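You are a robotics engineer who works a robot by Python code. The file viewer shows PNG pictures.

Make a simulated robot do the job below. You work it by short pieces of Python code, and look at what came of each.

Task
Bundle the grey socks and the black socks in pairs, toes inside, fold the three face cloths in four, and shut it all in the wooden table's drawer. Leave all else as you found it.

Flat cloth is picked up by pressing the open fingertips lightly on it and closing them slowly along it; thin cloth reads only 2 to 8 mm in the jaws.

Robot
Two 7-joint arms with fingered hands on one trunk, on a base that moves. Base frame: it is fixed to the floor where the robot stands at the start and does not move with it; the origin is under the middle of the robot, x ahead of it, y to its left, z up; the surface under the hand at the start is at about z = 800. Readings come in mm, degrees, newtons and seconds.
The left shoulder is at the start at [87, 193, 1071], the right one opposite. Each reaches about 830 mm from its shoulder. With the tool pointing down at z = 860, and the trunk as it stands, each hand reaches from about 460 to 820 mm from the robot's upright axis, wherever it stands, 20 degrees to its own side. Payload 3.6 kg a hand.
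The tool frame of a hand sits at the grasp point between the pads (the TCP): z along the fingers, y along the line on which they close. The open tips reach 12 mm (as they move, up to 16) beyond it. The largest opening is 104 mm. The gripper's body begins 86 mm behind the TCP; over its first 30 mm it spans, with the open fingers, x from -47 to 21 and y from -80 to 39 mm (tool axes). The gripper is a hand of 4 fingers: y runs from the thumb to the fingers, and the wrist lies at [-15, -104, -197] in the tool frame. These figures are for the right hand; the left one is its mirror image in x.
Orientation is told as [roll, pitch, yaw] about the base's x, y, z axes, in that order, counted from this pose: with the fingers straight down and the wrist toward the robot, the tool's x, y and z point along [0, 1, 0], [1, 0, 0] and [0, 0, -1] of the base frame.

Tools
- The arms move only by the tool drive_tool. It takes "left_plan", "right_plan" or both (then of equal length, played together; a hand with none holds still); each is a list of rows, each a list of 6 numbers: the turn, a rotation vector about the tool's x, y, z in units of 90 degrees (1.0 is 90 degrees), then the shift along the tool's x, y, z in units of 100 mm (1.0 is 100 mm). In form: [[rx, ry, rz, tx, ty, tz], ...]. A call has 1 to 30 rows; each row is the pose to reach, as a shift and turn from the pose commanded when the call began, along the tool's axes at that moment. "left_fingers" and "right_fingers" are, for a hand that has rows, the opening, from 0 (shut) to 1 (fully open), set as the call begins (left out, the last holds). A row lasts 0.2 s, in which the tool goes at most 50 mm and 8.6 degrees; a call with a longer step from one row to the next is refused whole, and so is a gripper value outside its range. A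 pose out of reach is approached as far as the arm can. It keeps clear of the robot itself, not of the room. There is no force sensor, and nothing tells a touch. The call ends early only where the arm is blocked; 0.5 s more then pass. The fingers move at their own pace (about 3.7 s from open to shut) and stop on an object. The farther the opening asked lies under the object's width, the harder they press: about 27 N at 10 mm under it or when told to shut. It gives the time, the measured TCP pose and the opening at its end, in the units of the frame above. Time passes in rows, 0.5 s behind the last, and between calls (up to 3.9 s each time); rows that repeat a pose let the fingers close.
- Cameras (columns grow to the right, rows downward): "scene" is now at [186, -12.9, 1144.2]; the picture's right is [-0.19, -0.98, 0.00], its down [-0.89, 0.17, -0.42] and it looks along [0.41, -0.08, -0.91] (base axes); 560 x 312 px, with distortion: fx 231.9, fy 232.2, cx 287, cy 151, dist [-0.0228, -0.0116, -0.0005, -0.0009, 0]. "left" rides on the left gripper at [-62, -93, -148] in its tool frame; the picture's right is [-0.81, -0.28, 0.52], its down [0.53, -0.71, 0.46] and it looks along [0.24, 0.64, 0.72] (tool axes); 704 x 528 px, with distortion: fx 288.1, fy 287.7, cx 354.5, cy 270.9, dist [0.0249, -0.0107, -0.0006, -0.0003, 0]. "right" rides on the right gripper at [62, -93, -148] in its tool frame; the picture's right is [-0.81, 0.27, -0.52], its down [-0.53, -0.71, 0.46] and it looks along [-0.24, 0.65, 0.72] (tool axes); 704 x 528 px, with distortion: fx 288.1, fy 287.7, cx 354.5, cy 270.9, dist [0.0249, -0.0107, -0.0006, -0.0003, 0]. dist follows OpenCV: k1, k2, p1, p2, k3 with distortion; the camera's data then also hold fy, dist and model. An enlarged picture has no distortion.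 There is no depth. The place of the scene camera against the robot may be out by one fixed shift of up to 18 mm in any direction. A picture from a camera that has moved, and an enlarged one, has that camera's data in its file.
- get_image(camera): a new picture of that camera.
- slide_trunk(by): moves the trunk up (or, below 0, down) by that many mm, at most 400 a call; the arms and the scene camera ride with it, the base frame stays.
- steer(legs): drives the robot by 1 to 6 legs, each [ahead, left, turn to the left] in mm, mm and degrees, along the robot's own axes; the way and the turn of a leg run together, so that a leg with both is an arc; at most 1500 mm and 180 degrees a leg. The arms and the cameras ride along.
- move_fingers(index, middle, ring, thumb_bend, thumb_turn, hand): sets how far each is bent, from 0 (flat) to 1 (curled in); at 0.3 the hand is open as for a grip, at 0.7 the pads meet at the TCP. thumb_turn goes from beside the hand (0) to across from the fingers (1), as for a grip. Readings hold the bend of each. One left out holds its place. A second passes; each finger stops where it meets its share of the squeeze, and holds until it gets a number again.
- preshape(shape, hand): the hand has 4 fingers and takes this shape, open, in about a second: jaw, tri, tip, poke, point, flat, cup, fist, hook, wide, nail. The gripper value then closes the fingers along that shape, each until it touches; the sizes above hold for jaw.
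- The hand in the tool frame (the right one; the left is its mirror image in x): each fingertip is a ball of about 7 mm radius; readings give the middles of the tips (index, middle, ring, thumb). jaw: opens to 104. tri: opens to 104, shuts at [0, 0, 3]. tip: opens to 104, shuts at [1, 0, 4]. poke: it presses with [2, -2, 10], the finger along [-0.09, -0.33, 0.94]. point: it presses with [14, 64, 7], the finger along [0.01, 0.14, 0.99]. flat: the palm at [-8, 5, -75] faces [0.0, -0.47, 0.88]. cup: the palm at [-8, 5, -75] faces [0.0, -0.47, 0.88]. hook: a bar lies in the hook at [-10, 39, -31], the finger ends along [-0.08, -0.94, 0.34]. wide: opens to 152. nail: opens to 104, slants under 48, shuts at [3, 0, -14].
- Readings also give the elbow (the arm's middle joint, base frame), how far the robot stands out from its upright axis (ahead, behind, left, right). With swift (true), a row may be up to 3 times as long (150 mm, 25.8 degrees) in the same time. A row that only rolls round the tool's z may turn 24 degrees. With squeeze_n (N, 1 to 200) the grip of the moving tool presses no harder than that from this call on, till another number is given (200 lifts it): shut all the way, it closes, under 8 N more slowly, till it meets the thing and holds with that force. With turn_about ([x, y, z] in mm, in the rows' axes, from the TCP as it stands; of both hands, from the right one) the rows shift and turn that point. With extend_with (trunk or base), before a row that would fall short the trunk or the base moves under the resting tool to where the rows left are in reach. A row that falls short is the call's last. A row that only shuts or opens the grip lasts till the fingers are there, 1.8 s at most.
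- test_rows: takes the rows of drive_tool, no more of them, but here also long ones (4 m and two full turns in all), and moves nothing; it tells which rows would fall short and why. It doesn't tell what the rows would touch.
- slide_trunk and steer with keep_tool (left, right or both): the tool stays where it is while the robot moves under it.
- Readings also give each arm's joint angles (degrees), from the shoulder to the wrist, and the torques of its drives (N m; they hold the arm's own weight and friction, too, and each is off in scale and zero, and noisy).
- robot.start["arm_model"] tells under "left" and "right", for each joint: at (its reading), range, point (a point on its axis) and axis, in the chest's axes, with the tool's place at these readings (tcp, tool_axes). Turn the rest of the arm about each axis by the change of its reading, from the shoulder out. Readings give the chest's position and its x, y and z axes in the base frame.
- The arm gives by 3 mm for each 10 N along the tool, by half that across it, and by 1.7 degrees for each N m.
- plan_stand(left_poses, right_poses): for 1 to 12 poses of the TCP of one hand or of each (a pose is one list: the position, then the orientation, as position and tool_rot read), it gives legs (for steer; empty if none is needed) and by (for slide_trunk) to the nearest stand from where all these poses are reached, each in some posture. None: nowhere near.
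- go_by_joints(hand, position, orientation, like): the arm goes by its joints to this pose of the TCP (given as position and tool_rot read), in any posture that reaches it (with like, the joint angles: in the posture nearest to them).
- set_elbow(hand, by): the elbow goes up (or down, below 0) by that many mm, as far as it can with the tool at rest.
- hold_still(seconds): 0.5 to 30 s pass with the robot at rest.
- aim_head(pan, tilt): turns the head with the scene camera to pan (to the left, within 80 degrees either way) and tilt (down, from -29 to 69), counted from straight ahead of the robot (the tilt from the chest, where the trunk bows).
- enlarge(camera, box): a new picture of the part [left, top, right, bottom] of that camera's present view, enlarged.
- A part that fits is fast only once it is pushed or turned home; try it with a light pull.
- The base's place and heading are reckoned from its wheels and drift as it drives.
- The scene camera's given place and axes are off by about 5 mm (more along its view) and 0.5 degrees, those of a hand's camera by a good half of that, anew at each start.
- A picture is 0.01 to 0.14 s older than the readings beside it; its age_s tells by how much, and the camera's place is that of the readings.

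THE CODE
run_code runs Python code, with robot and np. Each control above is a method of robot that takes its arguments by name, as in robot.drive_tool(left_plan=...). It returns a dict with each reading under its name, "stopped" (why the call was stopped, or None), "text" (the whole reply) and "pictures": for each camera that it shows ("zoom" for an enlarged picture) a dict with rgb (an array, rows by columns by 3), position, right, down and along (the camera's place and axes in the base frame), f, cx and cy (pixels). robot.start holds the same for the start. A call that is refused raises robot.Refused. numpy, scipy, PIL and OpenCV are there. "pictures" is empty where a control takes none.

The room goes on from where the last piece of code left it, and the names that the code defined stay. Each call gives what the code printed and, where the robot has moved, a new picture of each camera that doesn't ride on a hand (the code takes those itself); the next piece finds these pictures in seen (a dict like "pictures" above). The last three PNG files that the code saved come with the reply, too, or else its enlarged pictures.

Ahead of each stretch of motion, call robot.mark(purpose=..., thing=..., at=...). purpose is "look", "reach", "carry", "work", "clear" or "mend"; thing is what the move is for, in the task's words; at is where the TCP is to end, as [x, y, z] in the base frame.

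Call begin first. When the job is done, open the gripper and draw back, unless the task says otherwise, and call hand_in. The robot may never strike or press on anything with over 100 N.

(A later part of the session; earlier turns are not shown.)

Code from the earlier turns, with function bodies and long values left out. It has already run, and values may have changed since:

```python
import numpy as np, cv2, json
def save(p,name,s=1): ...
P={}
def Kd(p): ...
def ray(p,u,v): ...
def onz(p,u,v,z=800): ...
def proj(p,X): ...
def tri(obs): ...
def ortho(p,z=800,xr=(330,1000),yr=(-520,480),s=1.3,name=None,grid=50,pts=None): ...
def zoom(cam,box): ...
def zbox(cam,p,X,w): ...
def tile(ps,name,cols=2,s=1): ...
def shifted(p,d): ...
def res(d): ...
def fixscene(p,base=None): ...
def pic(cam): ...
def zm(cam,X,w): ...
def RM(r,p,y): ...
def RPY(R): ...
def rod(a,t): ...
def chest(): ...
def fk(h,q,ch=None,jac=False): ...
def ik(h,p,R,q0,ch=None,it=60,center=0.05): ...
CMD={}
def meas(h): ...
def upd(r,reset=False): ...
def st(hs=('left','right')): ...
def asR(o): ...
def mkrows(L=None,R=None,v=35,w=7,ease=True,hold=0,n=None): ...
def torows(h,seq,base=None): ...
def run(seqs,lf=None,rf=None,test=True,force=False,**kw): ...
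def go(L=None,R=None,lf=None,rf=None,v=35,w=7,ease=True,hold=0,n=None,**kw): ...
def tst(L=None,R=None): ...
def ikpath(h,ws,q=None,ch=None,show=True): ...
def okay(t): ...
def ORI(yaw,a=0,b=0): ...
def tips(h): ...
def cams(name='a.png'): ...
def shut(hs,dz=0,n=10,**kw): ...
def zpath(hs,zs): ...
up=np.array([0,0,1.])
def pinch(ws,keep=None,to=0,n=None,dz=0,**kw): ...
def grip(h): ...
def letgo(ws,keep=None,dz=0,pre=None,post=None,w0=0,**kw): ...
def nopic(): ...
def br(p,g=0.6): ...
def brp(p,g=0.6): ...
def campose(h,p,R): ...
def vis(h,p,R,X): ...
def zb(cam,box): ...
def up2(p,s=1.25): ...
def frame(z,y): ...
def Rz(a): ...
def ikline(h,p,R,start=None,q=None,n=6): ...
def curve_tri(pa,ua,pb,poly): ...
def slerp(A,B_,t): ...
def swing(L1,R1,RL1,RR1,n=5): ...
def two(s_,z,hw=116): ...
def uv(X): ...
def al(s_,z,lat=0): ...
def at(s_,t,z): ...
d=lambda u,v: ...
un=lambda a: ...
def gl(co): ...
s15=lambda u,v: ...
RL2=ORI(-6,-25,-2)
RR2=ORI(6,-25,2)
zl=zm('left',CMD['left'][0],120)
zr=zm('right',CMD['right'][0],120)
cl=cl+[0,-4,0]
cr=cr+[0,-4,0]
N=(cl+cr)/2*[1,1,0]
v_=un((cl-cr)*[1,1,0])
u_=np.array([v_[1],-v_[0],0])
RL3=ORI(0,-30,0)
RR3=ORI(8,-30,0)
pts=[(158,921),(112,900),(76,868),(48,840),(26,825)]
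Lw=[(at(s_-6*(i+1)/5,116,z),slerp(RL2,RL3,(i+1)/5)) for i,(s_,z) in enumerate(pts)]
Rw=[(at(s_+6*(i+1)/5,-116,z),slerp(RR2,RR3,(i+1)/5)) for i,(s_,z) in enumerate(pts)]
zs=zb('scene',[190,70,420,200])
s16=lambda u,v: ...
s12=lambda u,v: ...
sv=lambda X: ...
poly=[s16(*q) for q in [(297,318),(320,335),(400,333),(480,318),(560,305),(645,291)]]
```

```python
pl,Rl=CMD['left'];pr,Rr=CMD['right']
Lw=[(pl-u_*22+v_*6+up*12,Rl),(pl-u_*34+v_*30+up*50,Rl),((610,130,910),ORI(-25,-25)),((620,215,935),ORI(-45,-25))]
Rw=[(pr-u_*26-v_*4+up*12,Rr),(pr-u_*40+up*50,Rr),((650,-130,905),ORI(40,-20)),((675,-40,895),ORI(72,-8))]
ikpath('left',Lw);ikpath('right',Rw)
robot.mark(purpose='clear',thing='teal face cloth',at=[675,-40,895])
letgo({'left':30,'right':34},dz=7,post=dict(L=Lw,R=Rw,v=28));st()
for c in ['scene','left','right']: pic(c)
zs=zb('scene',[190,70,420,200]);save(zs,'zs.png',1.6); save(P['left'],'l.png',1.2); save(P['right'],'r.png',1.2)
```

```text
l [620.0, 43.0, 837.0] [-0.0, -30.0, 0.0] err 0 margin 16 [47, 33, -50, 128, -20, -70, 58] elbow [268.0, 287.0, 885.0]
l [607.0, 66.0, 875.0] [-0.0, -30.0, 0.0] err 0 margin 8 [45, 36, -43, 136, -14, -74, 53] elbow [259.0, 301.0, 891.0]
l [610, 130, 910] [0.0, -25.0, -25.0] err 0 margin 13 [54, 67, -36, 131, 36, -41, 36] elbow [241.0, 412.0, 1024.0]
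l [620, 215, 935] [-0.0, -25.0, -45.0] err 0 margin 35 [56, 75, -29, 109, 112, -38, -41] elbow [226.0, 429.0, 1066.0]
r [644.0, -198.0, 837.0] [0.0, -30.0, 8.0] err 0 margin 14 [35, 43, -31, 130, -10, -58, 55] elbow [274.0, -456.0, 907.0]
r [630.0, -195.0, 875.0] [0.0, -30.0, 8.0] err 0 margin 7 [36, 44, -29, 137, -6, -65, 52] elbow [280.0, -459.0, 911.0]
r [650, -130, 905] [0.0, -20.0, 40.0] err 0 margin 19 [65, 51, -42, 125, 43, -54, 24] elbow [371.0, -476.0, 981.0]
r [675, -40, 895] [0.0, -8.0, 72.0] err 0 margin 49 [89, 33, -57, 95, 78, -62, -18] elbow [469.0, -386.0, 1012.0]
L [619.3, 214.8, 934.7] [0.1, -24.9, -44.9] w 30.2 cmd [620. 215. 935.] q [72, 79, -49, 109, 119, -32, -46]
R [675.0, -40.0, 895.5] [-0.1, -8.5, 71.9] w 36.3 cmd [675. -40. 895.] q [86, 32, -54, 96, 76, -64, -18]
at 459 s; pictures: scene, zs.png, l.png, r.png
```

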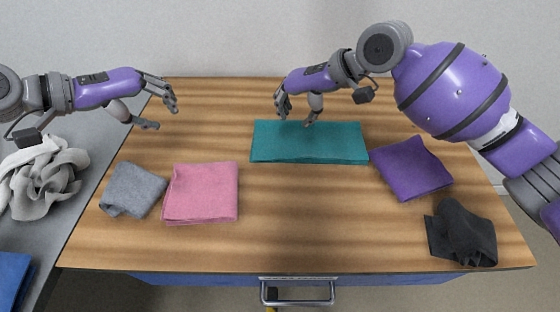

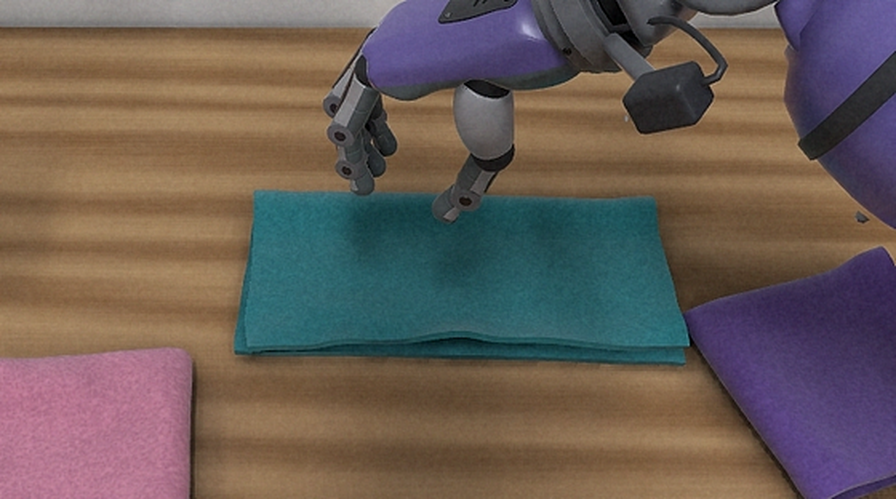

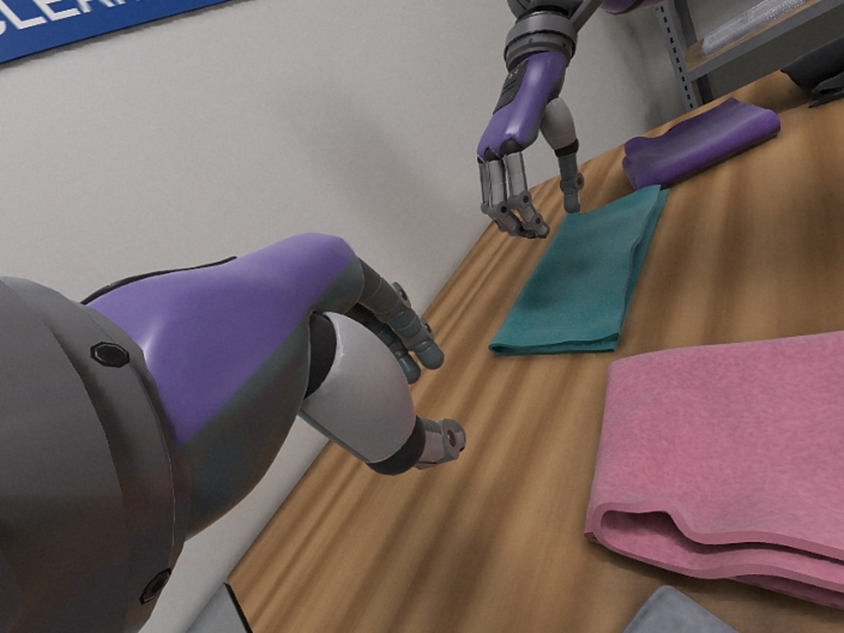

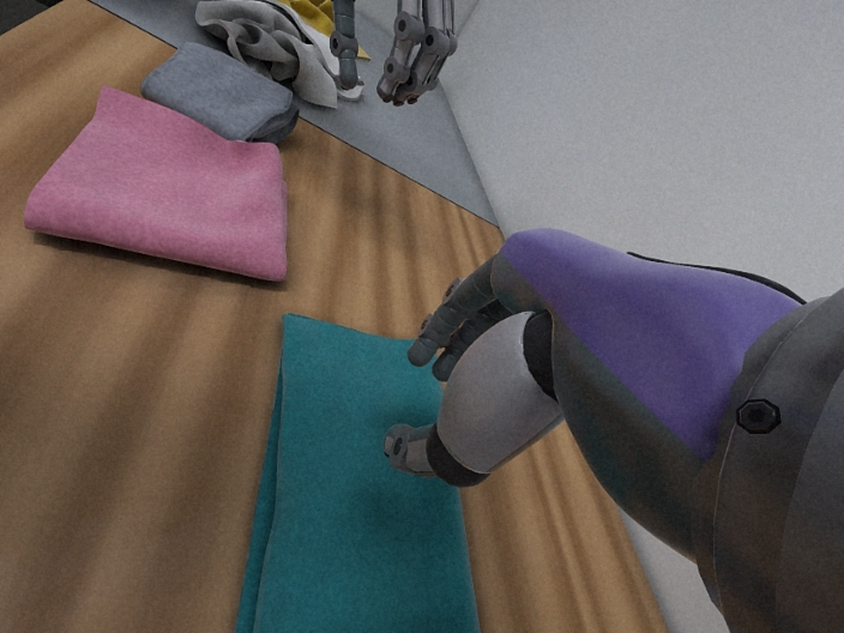

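```python
o4=np.array([0,-4,0])
pts_={'bl near':(235,351,806),'tl near':(247,346,811),'l far':(255,191,816),'br near':(685,362,806),'tr near':(689,343,813),'r far':(655,198,816)}
W={k_:onz(zs,*s16(u,v),z) for k_,(u,v,z) in pts_.items()}
for k_,X in W.items():print(k_,np.round(X,1))
print('left cam',onz(P['left'],*s12(495,355),801),onz(P['left'],*s12(612,352),801),'right cam',onz(P['right'],*s12(284,315),810))
save(zm('left',np.array([690,55,808.]),200),'zl.png',1.2)
```

```text
bl near [614.   61.5 806. ]
tl near [614.7  53.6 811. ]
l far [746.8  70.9 816. ]
br near [ 628.5 -213.5  806. ]
tr near [ 637.9 -215.3  813. ]
r far [ 763.1 -208.7  816. ]
left cam [752.14677017  68.88066398 801.        ] [620.71099433  62.38643625 801.        ] right cam [611.65307089  49.95623216 810.        ]
at 459 s; pictures: zl.png
```

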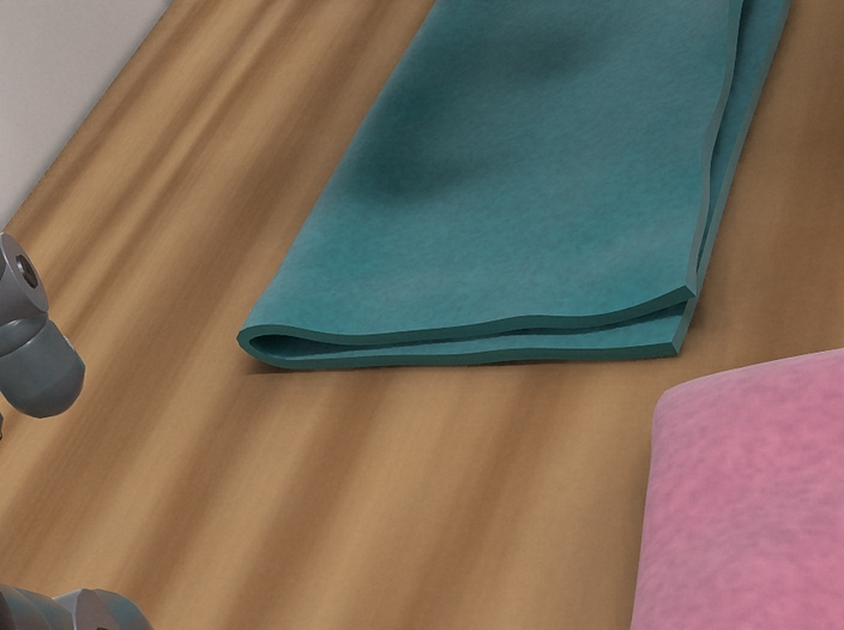

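```python
E0=np.array([682,62,0.]);v_=un([-0.05,1,0]);u_=np.array([v_[1],-v_[0],0])
yaw=93
oP=ORI(yaw,6)
Rw=[(al(30,862),ORI(88,2)),(al(14,832),oP),(al(14,812.5),oP)]
path=[(45,865,4),(115,925,0),(178,903,-5),(226,864,-8),(250,829,-10)]
Fw=[(al(s_,z),ORI(yaw,t_)) for s_,z,t_ in path]
ikpath('right',Rw+Fw)
robot.mark(purpose='reach',thing='teal face cloth, end of the strip',at=al(14,812.5).round().tolist())
go(R=Rw,rf=35,v=22);st();print(tips('right'))
robot.mark(purpose='work',thing='teal face cloth, second fold',at=al(250,829).round().tolist())
pinch({'right':35},keep={'right':-1},squeeze_n=20);grip('right')
pic('left');pic('right')
save(zm('left',np.array([690,50,812.]),160),'zl.png',1.2);save(zm('right',CMD['right'][0],220),'zr.png',1)
```

```text
r [683.0, 32.0, 862.0] [0.0, 2.0, 88.0] err 0 margin 37 [96, 14, -64, 71, 81, -71, -36] elbow [506.0, -282.0, 1028.0]
r [683.0, 48.0, 832.0] [-0.0, 6.0, 93.0] err 0 margin 30 [97, 7, -67, 62, 81, -72, -43] elbow [507.0, -248.0, 1029.0]
r [683.0, 48.0, 812.0] [-0.0, 6.0, 93.0] err 0 margin 30 [95, 7, -67, 60, 80, -70, -45] elbow [503.0, -245.0, 1020.0]
r [684.0, 17.0, 865.0] [0.0, 4.0, 93.0] err 0 margin 37 [98, 14, -65, 69, 85, -74, -42] elbow [509.0, -284.0, 1037.0]
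r [688.0, -53.0, 925.0] [0.0, 0.0, 93.0] err 0 margin 37 [101, 26, -61, 78, 93, -78, -44] elbow [502.0, -349.0, 1058.0]
r [691.0, -116.0, 903.0] [0.0, -5.0, 93.0] err 0 margin 37 [94, 35, -55, 79, 98, -78, -54] elbow [476.0, -394.0, 1036.0]
r [693.0, -164.0, 864.0] [0.0, -8.0, 93.0] err 0 margin 37 [86, 38, -50, 75, 100, -78, -64] elbow [454.0, -414.0, 1014.0]
r [694.0, -188.0, 829.0] [-0.0, -10.0, 93.0] err 0 margin 36 [81, 38, -45, 70, 100, -79, -72] elbow [442.0, -415.0, 995.0]
L [619.6, 214.6, 934.5] [0.0, -24.9, -44.9] w 30.2 cmd [620. 215. 935.] q [72, 79, -49, 109, 119, -32, -45]
R [682.6, 48.6, 813.4] [0.0, 5.7, 92.6] w 37.2 cmd [682.7  48.  812.5] q [94, 7, -65, 60, 78, -71, -44]
[[674.7  72.1 807.1]
 [692.   73.  807.5]
 [708.3  73.7 809.4]
 [683.8  22.8 814. ]]
right w 9.4 gap i/m [5.5 8.1] [[6.9, 12.7, 4.4], [-10.5, 11.8, 3.9], [-27.8, 6.6, 0.6], [2.4, -6.0, 1.4]] z 814.0 cmd z 812.5
at 463 s; pictures: scene, zl.png, zr.png
```

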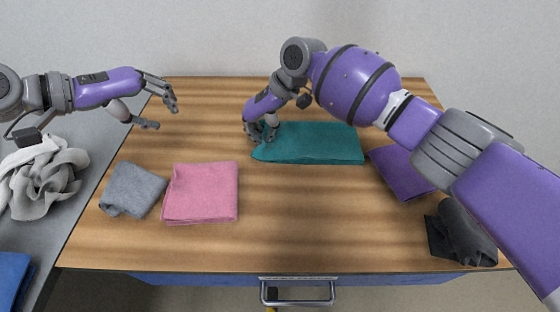

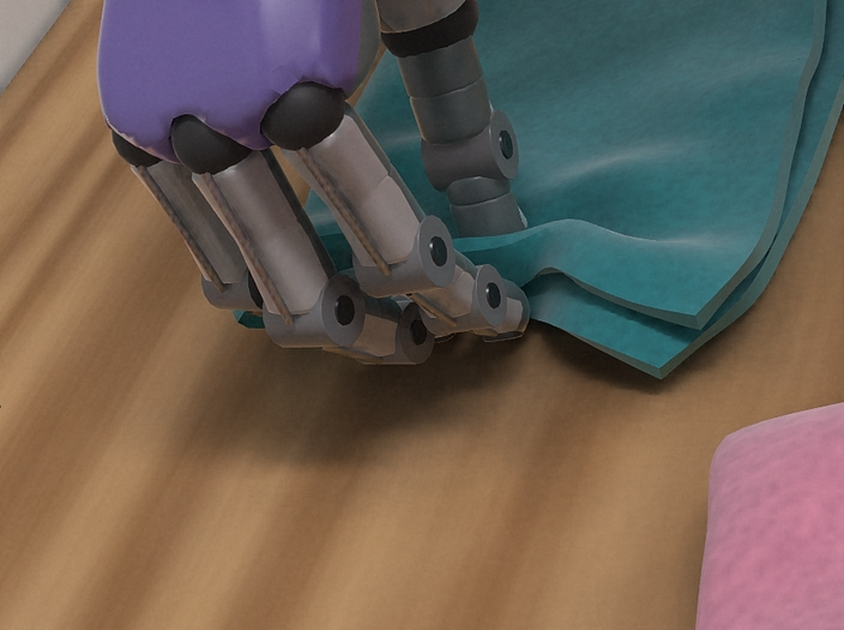

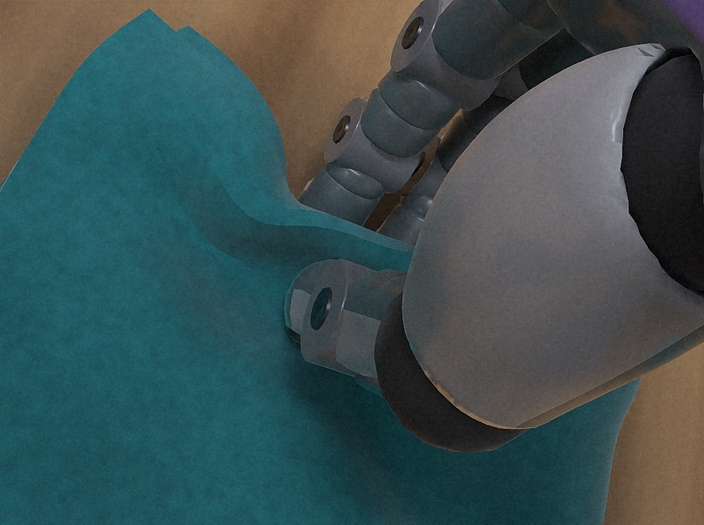

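```python
go(R=Fw[:4]+[(al(238,846),ORI(yaw,-9))],v=26);st();grip('right')
for c in ['scene','left','right']: pic(c)
zs=zb('scene',[250,90,420,190]);save(zs,'zs.png',1.6); save(zm('left',np.array([690,-140,820.]),170),'l.png',1.2); save(P['right'],'r.png',1.2)
```

```text
L [619.8, 214.5, 934.6] [0.0, -24.9, -44.9] w 30.2 cmd [620. 215. 935.] q [72, 79, -49, 109, 119, -32, -45]
R [693.5, -175.5, 845.5] [-0.3, -9.1, 93.0] w 7.8 cmd [ 693.9 -175.7  846. ] q [84, 39, -48, 74, 101, -78, -68]
right w 7.8 gap i/m [5.9 7. ] [[4.9, 13.3, 4.5], [-10.5, 11.8, 3.9], [-26.9, 5.6, -0.4], [0.5, -5.8, 1.0]] z 845.5 cmd z 846.0
at 466 s; pictures: scene, zs.png, l.png, r.png
```

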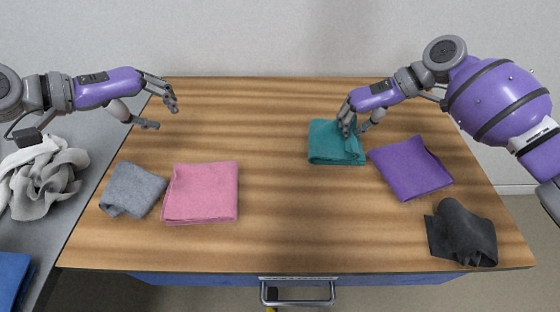

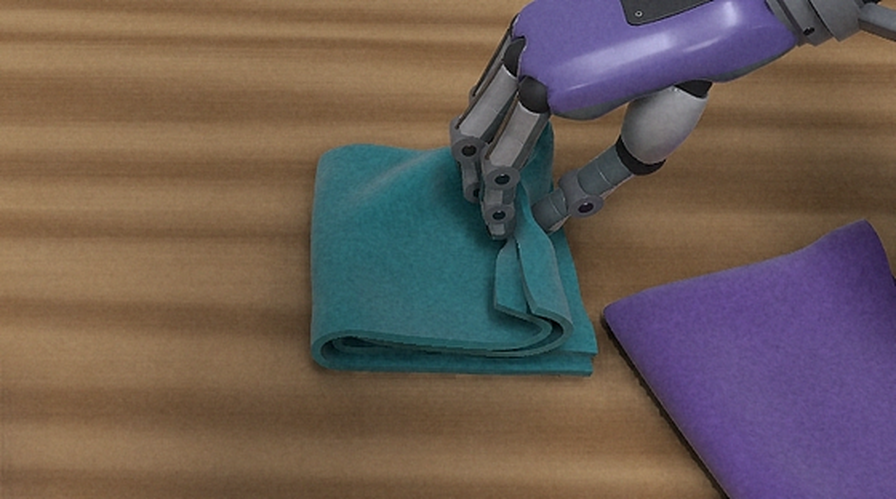

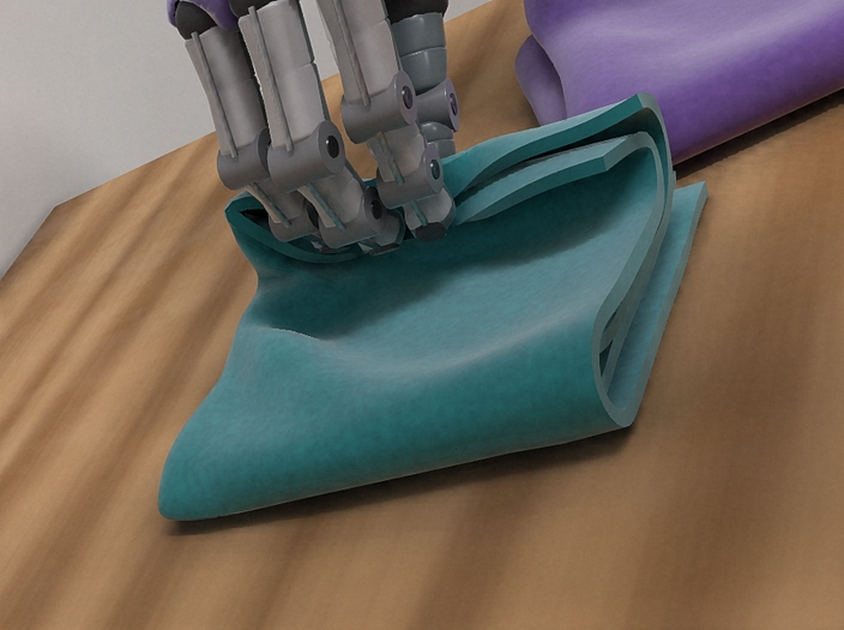

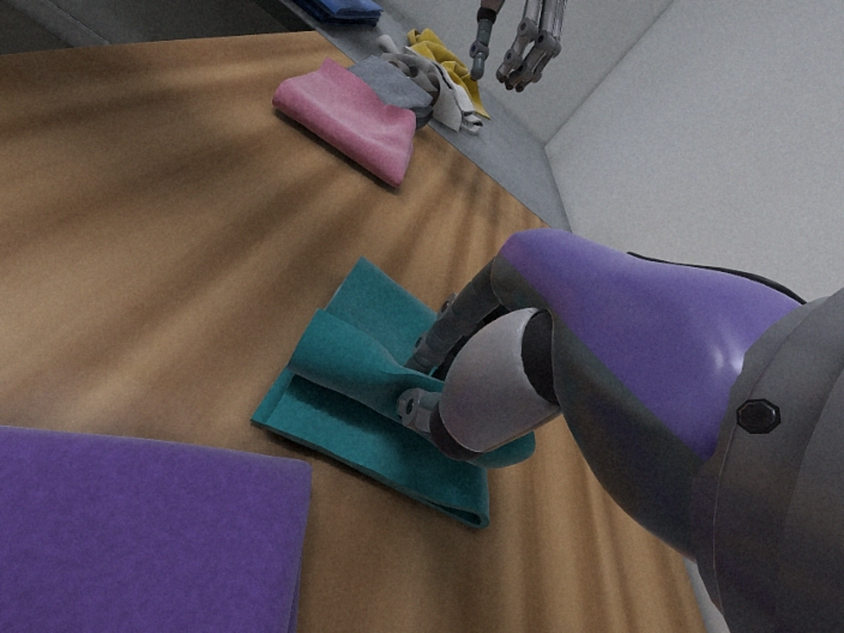

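```python
Fw2=[(al(248,840),ORI(yaw-2,-24)),(al(254,831),ORI(yaw-3,-36))]
ikpath('right',Fw2)
go(R=Fw2,v=14,w=6);st();grip('right')
for c in ['scene','left','right']: pic(c)
zs=zb('scene',[250,90,420,190]);save(zs,'zs.png',1.6); save(zm('left',np.array([690,-140,820.]),170),'l.png',1.2); save(P['right'],'r.png',1.2)
```

```text
r [694.0, -186.0, 840.0] [0.0, -24.0, 91.0] err 0 margin 33 [74, 35, -31, 66, 106, -82, -79] elbow [427.0, -409.0, 968.0]
r [695.0, -192.0, 831.0] [0.0, -36.0, 90.0] err 0 margin 27 [69, 30, -18, 57, 107, -88, -88] elbow [421.0, -387.0, 944.0]
L [619.6, 214.4, 934.4] [0.0, -24.9, -44.9] w 30.2 cmd [620. 215. 935.] q [72, 79, -49, 109, 119, -32, -45]
R [694.5, -191.7, 830.6] [-0.4, -36.2, 90.2] w 7.3 cmd [ 694.7 -191.7  831. ] q [72, 36, -34, 57, 121, -81, -91]
right w 7.3 gap i/m [5.6 8.9] [[4.9, 13.3, 4.5], [-12.4, 13.1, 5.3], [-27.2, 5.0, 1.1], [0.3, -5.2, 0.0]] z 830.6 cmd z 831.0
at 468 s; pictures: scene, zs.png, l.png, r.png
```

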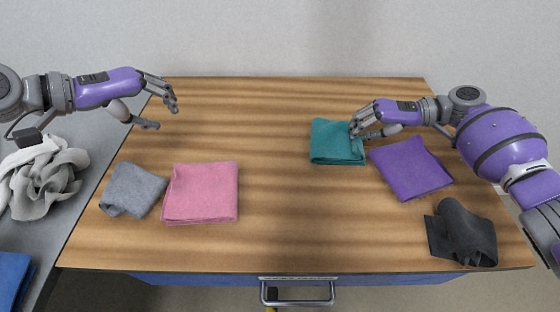

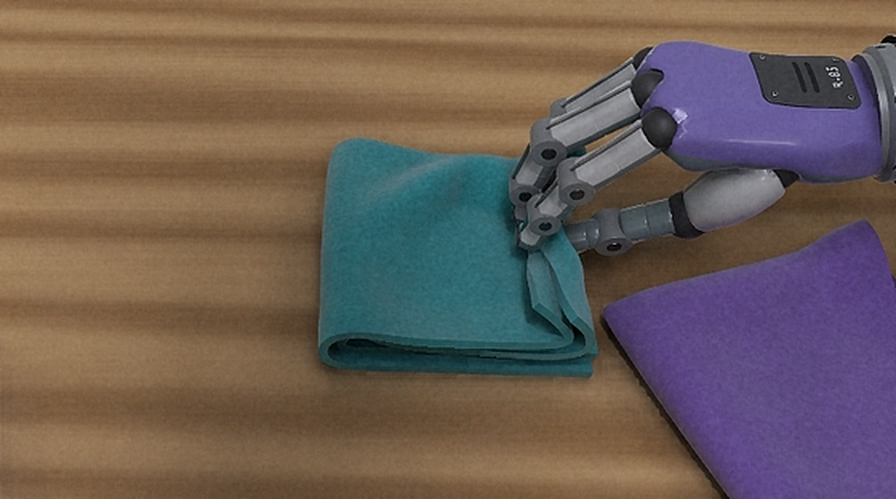

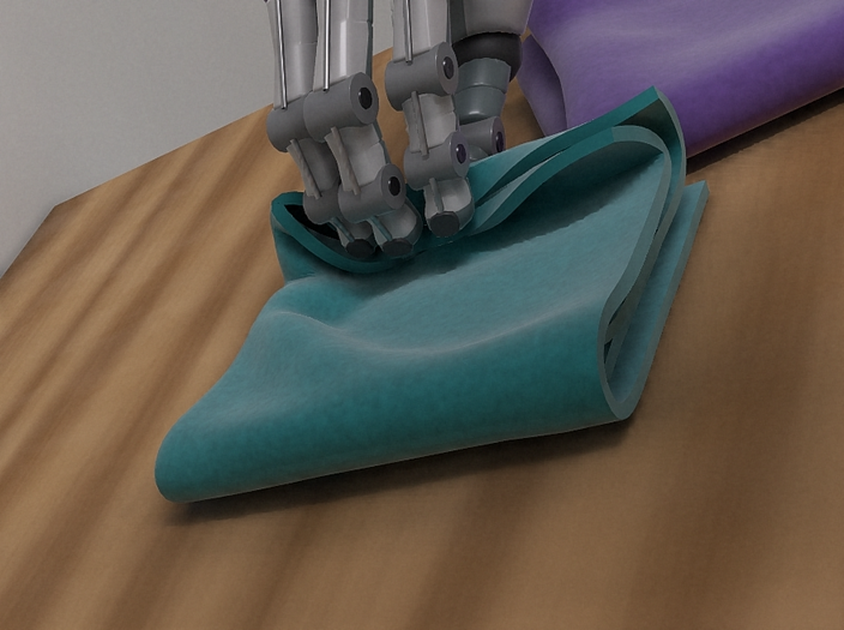

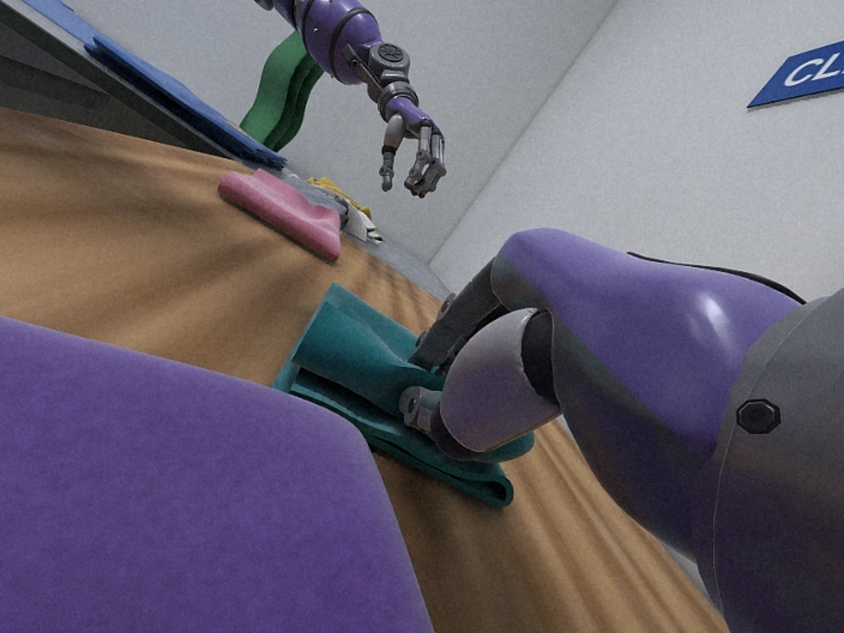

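```python
zl=zm('left',np.array([690,-140,820.]),170)
sl=lambda X:np.round([-(X-E0)@v_,(X-E0)@u_,X[2]],1)
for nm,a,b in [('bottom corner',(591,374),(706,183)),('inner curl corner',(534,305),(612,128)),('outer curl corner',(568,320),(655,88))]:
    X,e=tri([(zs,*s16(*a)),(zl,*s12(*b))]);print(nm,sl(X),e)
poly=[s16(*q) for q in [(380,372),(340,368),(324,360),(321,348),(330,338),(360,335),(430,337),(500,345),(550,346),(572,338),(560,322),(534,305)]]
for q in [(640,392),(622,415),(606,395),(600,345),(608,300),(635,250),(660,200),(668,165),(650,138)]:
    X,e=curve_tri(zl,s12(*q),zs,poly);print(q,sl(X),e)
print('far crease',sl(onz(zs,*s16(331,150),822)),sl(onz(zl,*s12(157,465),818)))
print('far bottom corner',sl(onz(P['right'],*s12(510,500),806)))
```

```text
bottom corner [265.9 -64.6 802.4] [1.8, 1.8]
inner curl corner [230.9 -58.2 844.2] [1.7, 1.7]
outer curl corner [244.2 -67.2 845.4] [1.9, 1.9]
(640, 392) [138.8 -70.8 813.3] 0.0
(622, 415) [139.2 -64.9 807.6] 0.0
(606, 395) [138.9 -63.5 814.8] 0.0
(600, 345) [164.2 -57.4 815.3] 0.0
(608, 300) [261.9 -28.8 776.5] 0.0
(635, 250) [254.9 -43.3 794.6] 0.0
(660, 200) [249.  -55.9 810.9] 0.0
(668, 165) [251.7 -60.  819.6] 0.0
(650, 138) [244.8 -60.3 832.6] 0.0
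far crease [146.3  61.9 822. ] [158.5  77.1 818. ]
far bottom corner [269.3  76.3 806. ]
at 468 s; pictures: 912_zoom.png
```

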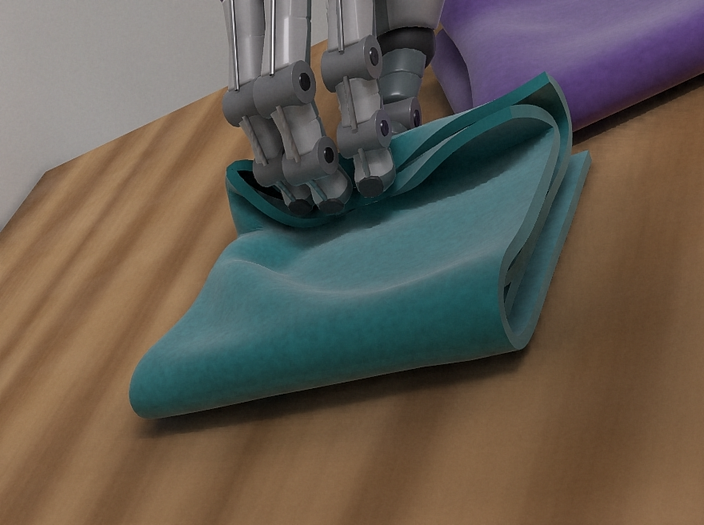

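```python
robot.mark(purpose='work',thing='teal face cloth, even up the second fold',at=al(226,836).round().tolist())
Fw3=[(al(240,858),ORI(yaw-2,-28)),(al(212,876),ORI(yaw,-20)),(al(214,856),ORI(yaw,-20)),(al(226,836),ORI(yaw,-24))]
go(R=Fw3,v=14,w=6);st();grip('right')
for c in ['scene','left','right']: pic(c)
zs=zb('scene',[250,90,420,190]);save(zs,'zs.png',1.6); zl=zm('left',np.array([690,-140,820.]),170);save(zl,'l.png',1.2); save(P['right'],'r.png',1.2)
```

```text
L [619.6, 214.4, 934.4] [0.0, -24.9, -44.9] w 30.2 cmd [620. 215. 935.] q [72, 79, -49, 109, 119, -32, -45]
R [693.5, -163.8, 835.6] [-0.1, -24.3, 92.7] w 5.7 cmd [ 693.3 -163.7  836. ] q [77, 36, -41, 66, 112, -78, -80]
right w 5.7 gap i/m [4.9 8.2] [[6.9, 12.6, 5.0], [-10.2, 13.2, 5.3], [-27.3, 4.0, 1.2], [1.7, -5.2, 1.5]] z 835.6 cmd z 836.0
at 471 s; pictures: scene, zs.png, l.png, r.png
```

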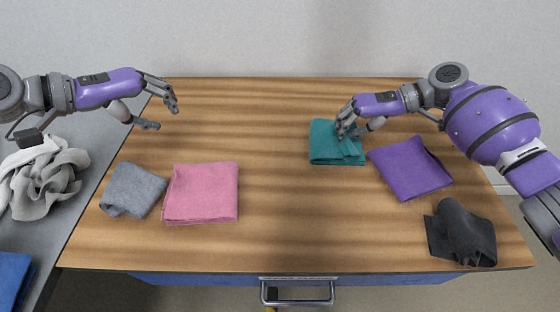

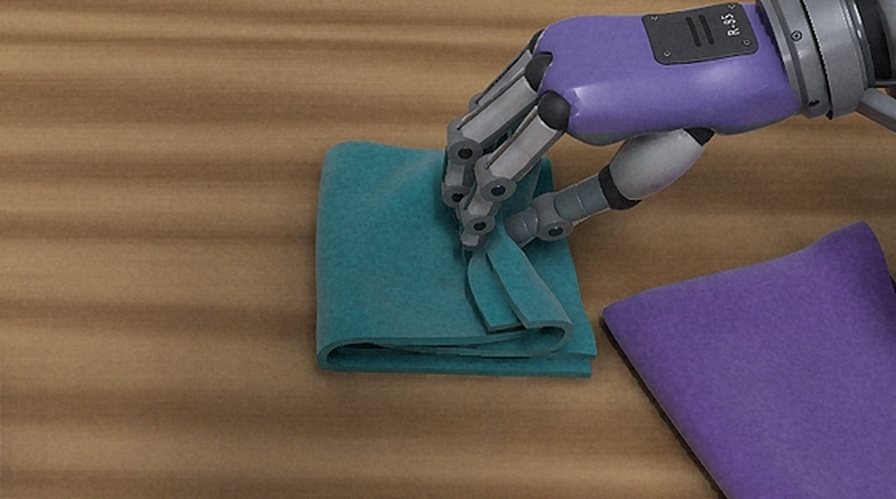

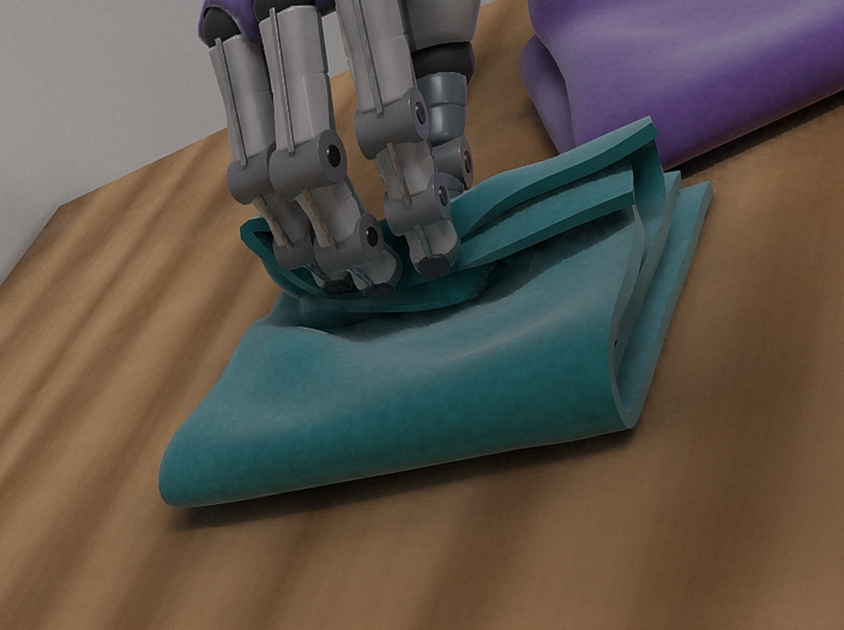

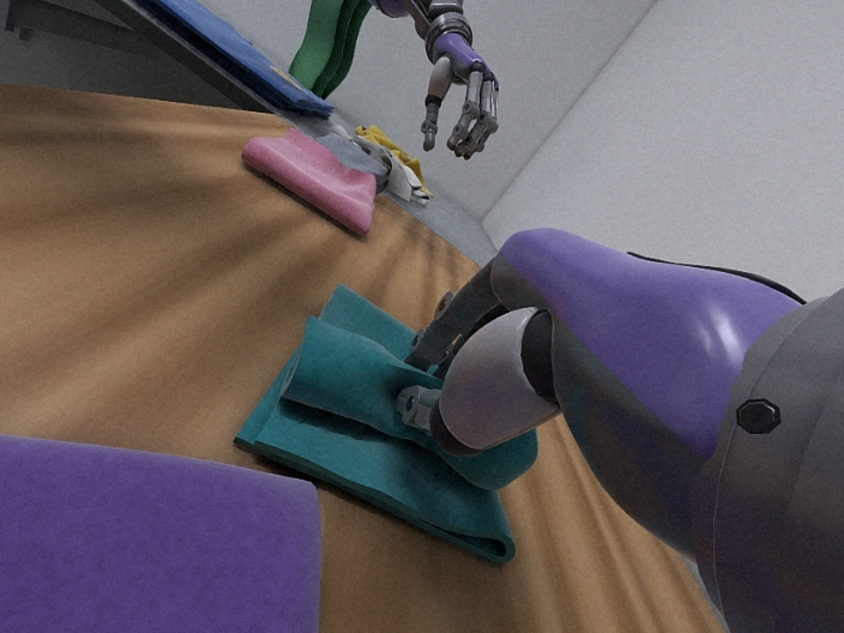

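```python
robot.mark(purpose='mend',thing='teal face cloth, even up the second fold',at=al(226,834).round().tolist())
Fw3=[(al(212,875),ORI(yaw,-20)),(al(170,915),ORI(yaw,-14)),(al(150,922),ORI(yaw,-14)),(al(172,897),ORI(yaw-1,-22)),(al(202,864),ORI(yaw-2,-32)),(al(218,846),ORI(yaw-3,-40))]
ikpath('right',Fw3[-2:]+[(al(232,832),ORI(yaw-3,-48))])
go(R=Fw3,v=18,w=6);st();grip('right')
for c in ['scene','left','right']: pic(c)
zs=zb('scene',[250,90,420,190]);save(zs,'zs.png',1.6); zl=zm('left',np.array([690,-140,820.]),170);save(zl,'l.png',1.2); save(P['right'],'r.png',1.2)
```

```text
r [692.0, -140.0, 864.0] [-0.0, -32.0, 91.0] err 0 margin 34 [71, 30, -26, 69, 106, -81, -76] elbow [427.0, -386.0, 952.0]
r [693.0, -156.0, 846.0] [0.0, -40.0, 90.0] err 0 margin 28 [67, 26, -16, 61, 107, -87, -85] elbow [419.0, -370.0, 933.0]
r [694.0, -170.0, 832.0] [0.0, -48.0, 90.0] err 0 margin 21 [68, 22, -9, 48, 108, -94, -94] elbow [424.0, -355.0, 931.0]
L [619.7, 214.4, 934.3] [0.0, -24.9, -44.9] w 30.2 cmd [620. 215. 935.] q [72, 79, -49, 109, 119, -32, -45]
R [692.9, -155.7, 845.4] [-0.5, -40.4, 90.0] w 5.3 cmd [ 692.9 -155.7  846. ] q [71, 34, -32, 61, 122, -78, -89]
right w 5.3 gap i/m [4.7 8.1] [[6.9, 12.6, 5.0], [-11.1, 13.0, 6.4], [-27.3, 4.0, 1.2], [1.0, -4.6, 0.8]] z 845.4 cmd z 846.0
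at 474 s; pictures: scene, zs.png, l.png, r.png
```

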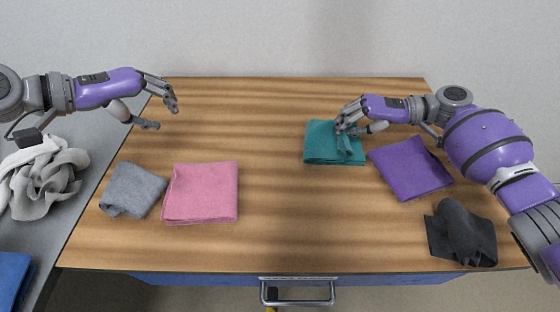

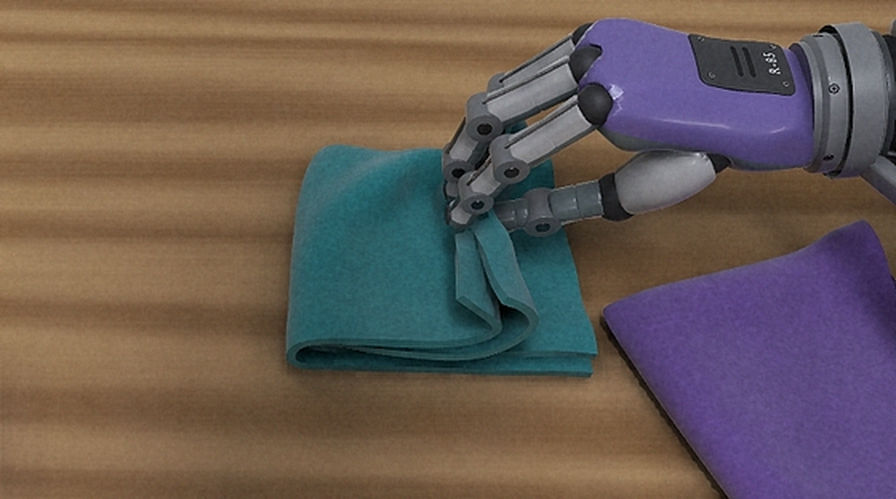

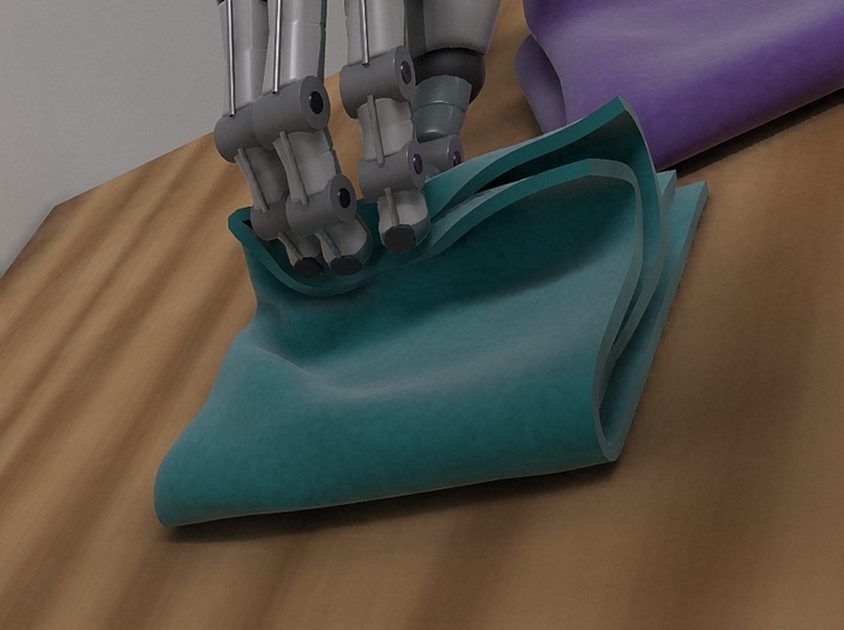

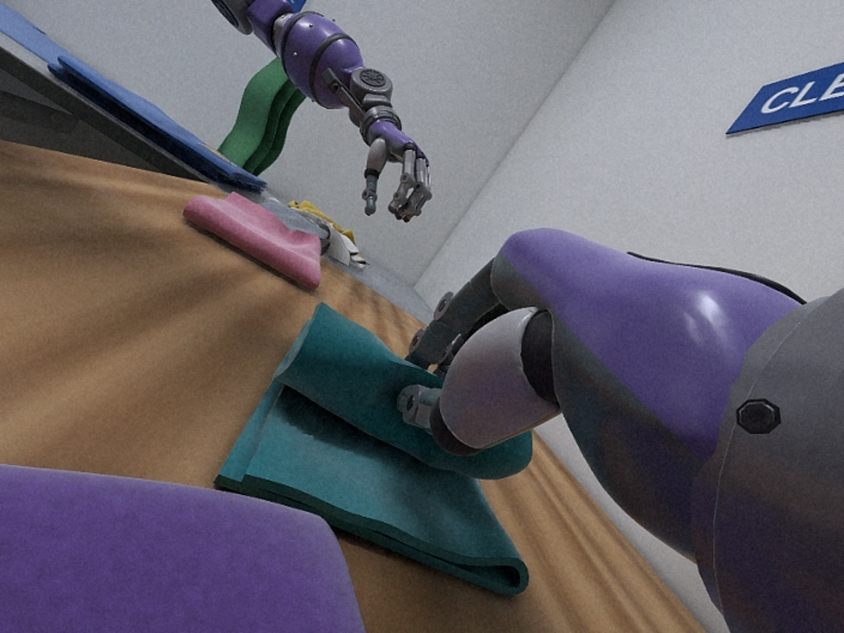

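```python
oE=ORI(yaw-3,-42)
robot.mark(purpose='work',thing='teal face cloth, second fold',at=al(238,834).round().tolist())
go(R=[(al(238,834),oE)],v=12)
p_=CMD['right'][0]
robot.mark(purpose='clear',thing='teal face cloth',at=al(295,850).round().tolist())
run({'right':[(p_+oE[:,1]*min(10,2.7*(i+1)),oE) for i in range(5)]},rf=26);st();print([sl(t_) for t_ in tips('right')])
for c in ['scene','left','right']: pic(c)
zs=zb('scene',[250,90,420,190]);save(zs,'zs.png',1.6); zl=zm('left',np.array([690,-140,820.]),170);save(zl,'l.png',1.2)
```

```text
L [619.7, 214.4, 934.3] [0.0, -24.9, -44.9] w 30.2 cmd [620. 215. 935.] q [72, 79, -49, 109, 119, -32, -45]
R [694.3, -167.8, 839.6] [-0.3, -42.0, 89.8] w 26.4 cmd [ 693.9 -168.3  840.7] q [71, 33, -31, 57, 123, -81, -92]
[array([211.7,  -4. , 850.5]), array([214.1,  12.1, 849.2]), array([215.9,  29.6, 852.4]), array([2.441e+02, 3.000e-01, 8.228e+02])]
at 476 s; pictures: scene, zs.png, l.png
```

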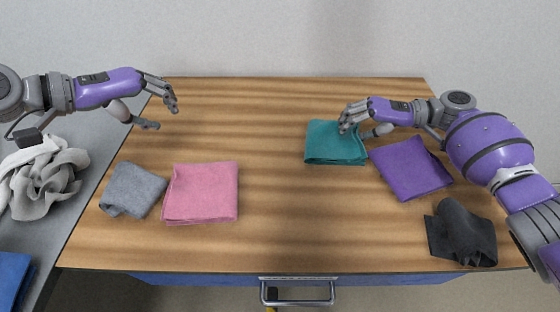

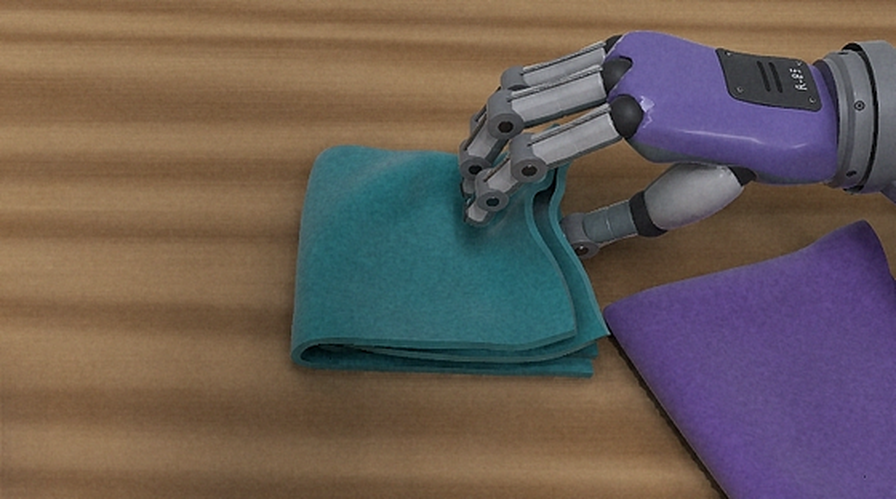

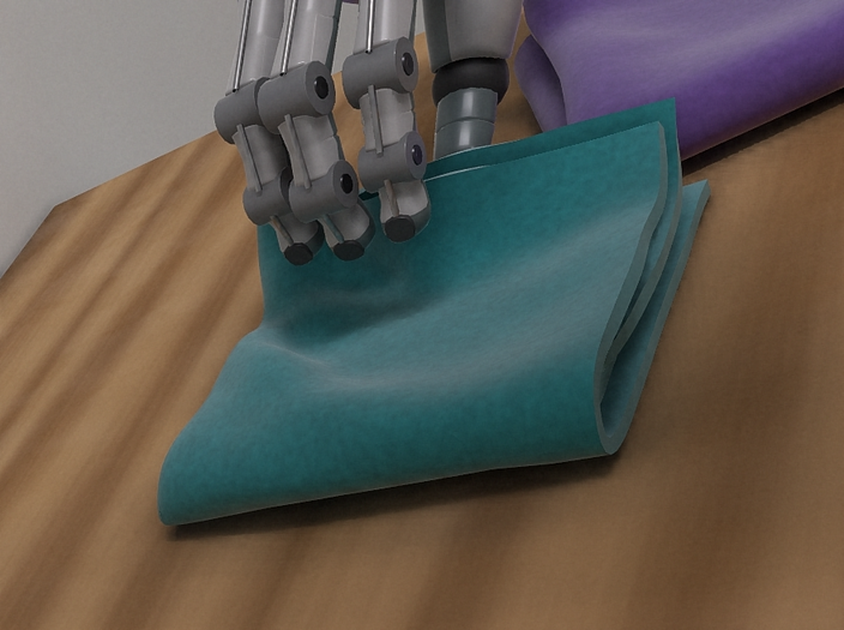

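```python
Rw=[(al(262,842),ORI(yaw-3,-36)),(al(292,850),ORI(yaw-5,-30)),(al(305,890,-15),ORI(70,-28)),((600,-270,935),ORI(45,-28))]
ikpath('right',Rw)
robot.mark(purpose='clear',thing='teal face cloth',at=[600,-270,935])
go(R=Rw,v=22);st()
for c in ['scene','left','right']: pic(c)
zs=zb('scene',[250,90,420,190]);save(zs,'zs.png',1.6); zl=zm('left',np.array([690,-140,820.]),170);save(zl,'l.png',1.2); zr=zm('right',np.array([690,-140,820.]),300);save(zr,'r.png',1.2)
```

```text
r [695.0, -200.0, 842.0] [0.0, -36.0, 90.0] err 0 margin 26 [70, 31, -19, 58, 109, -89, -87] elbow [421.0, -395.0, 950.0]
r [697.0, -230.0, 850.0] [0.0, -30.0, 88.0] err 0 margin 27 [70, 35, -19, 62, 106, -88, -82] elbow [416.0, -413.0, 959.0]
r [682.0, -243.0, 890.0] [0.0, -28.0, 70.0] err 0 margin 43 [55, 43, -9, 90, 100, -72, -59] elbow [355.0, -455.0, 943.0]
r [600, -270, 935] [0.0, -28.0, 45.0] err 0 margin 16 [18, 55, 16, 128, 83, -49, -21] elbow [227.0, -518.0, 968.0]
L [619.7, 214.3, 934.3] [0.0, -24.9, -44.9] w 30.2 cmd [620. 215. 935.] q [72, 79, -49, 109, 119, -32, -45]
R [599.2, -269.4, 933.4] [0.0, -28.3, 44.8] w 26.0 cmd [ 600. -270.  935.] q [38, 97, -30, 128, 128, -4, -47]
at 479 s; pictures: scene, zs.png, l.png, r.png
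```

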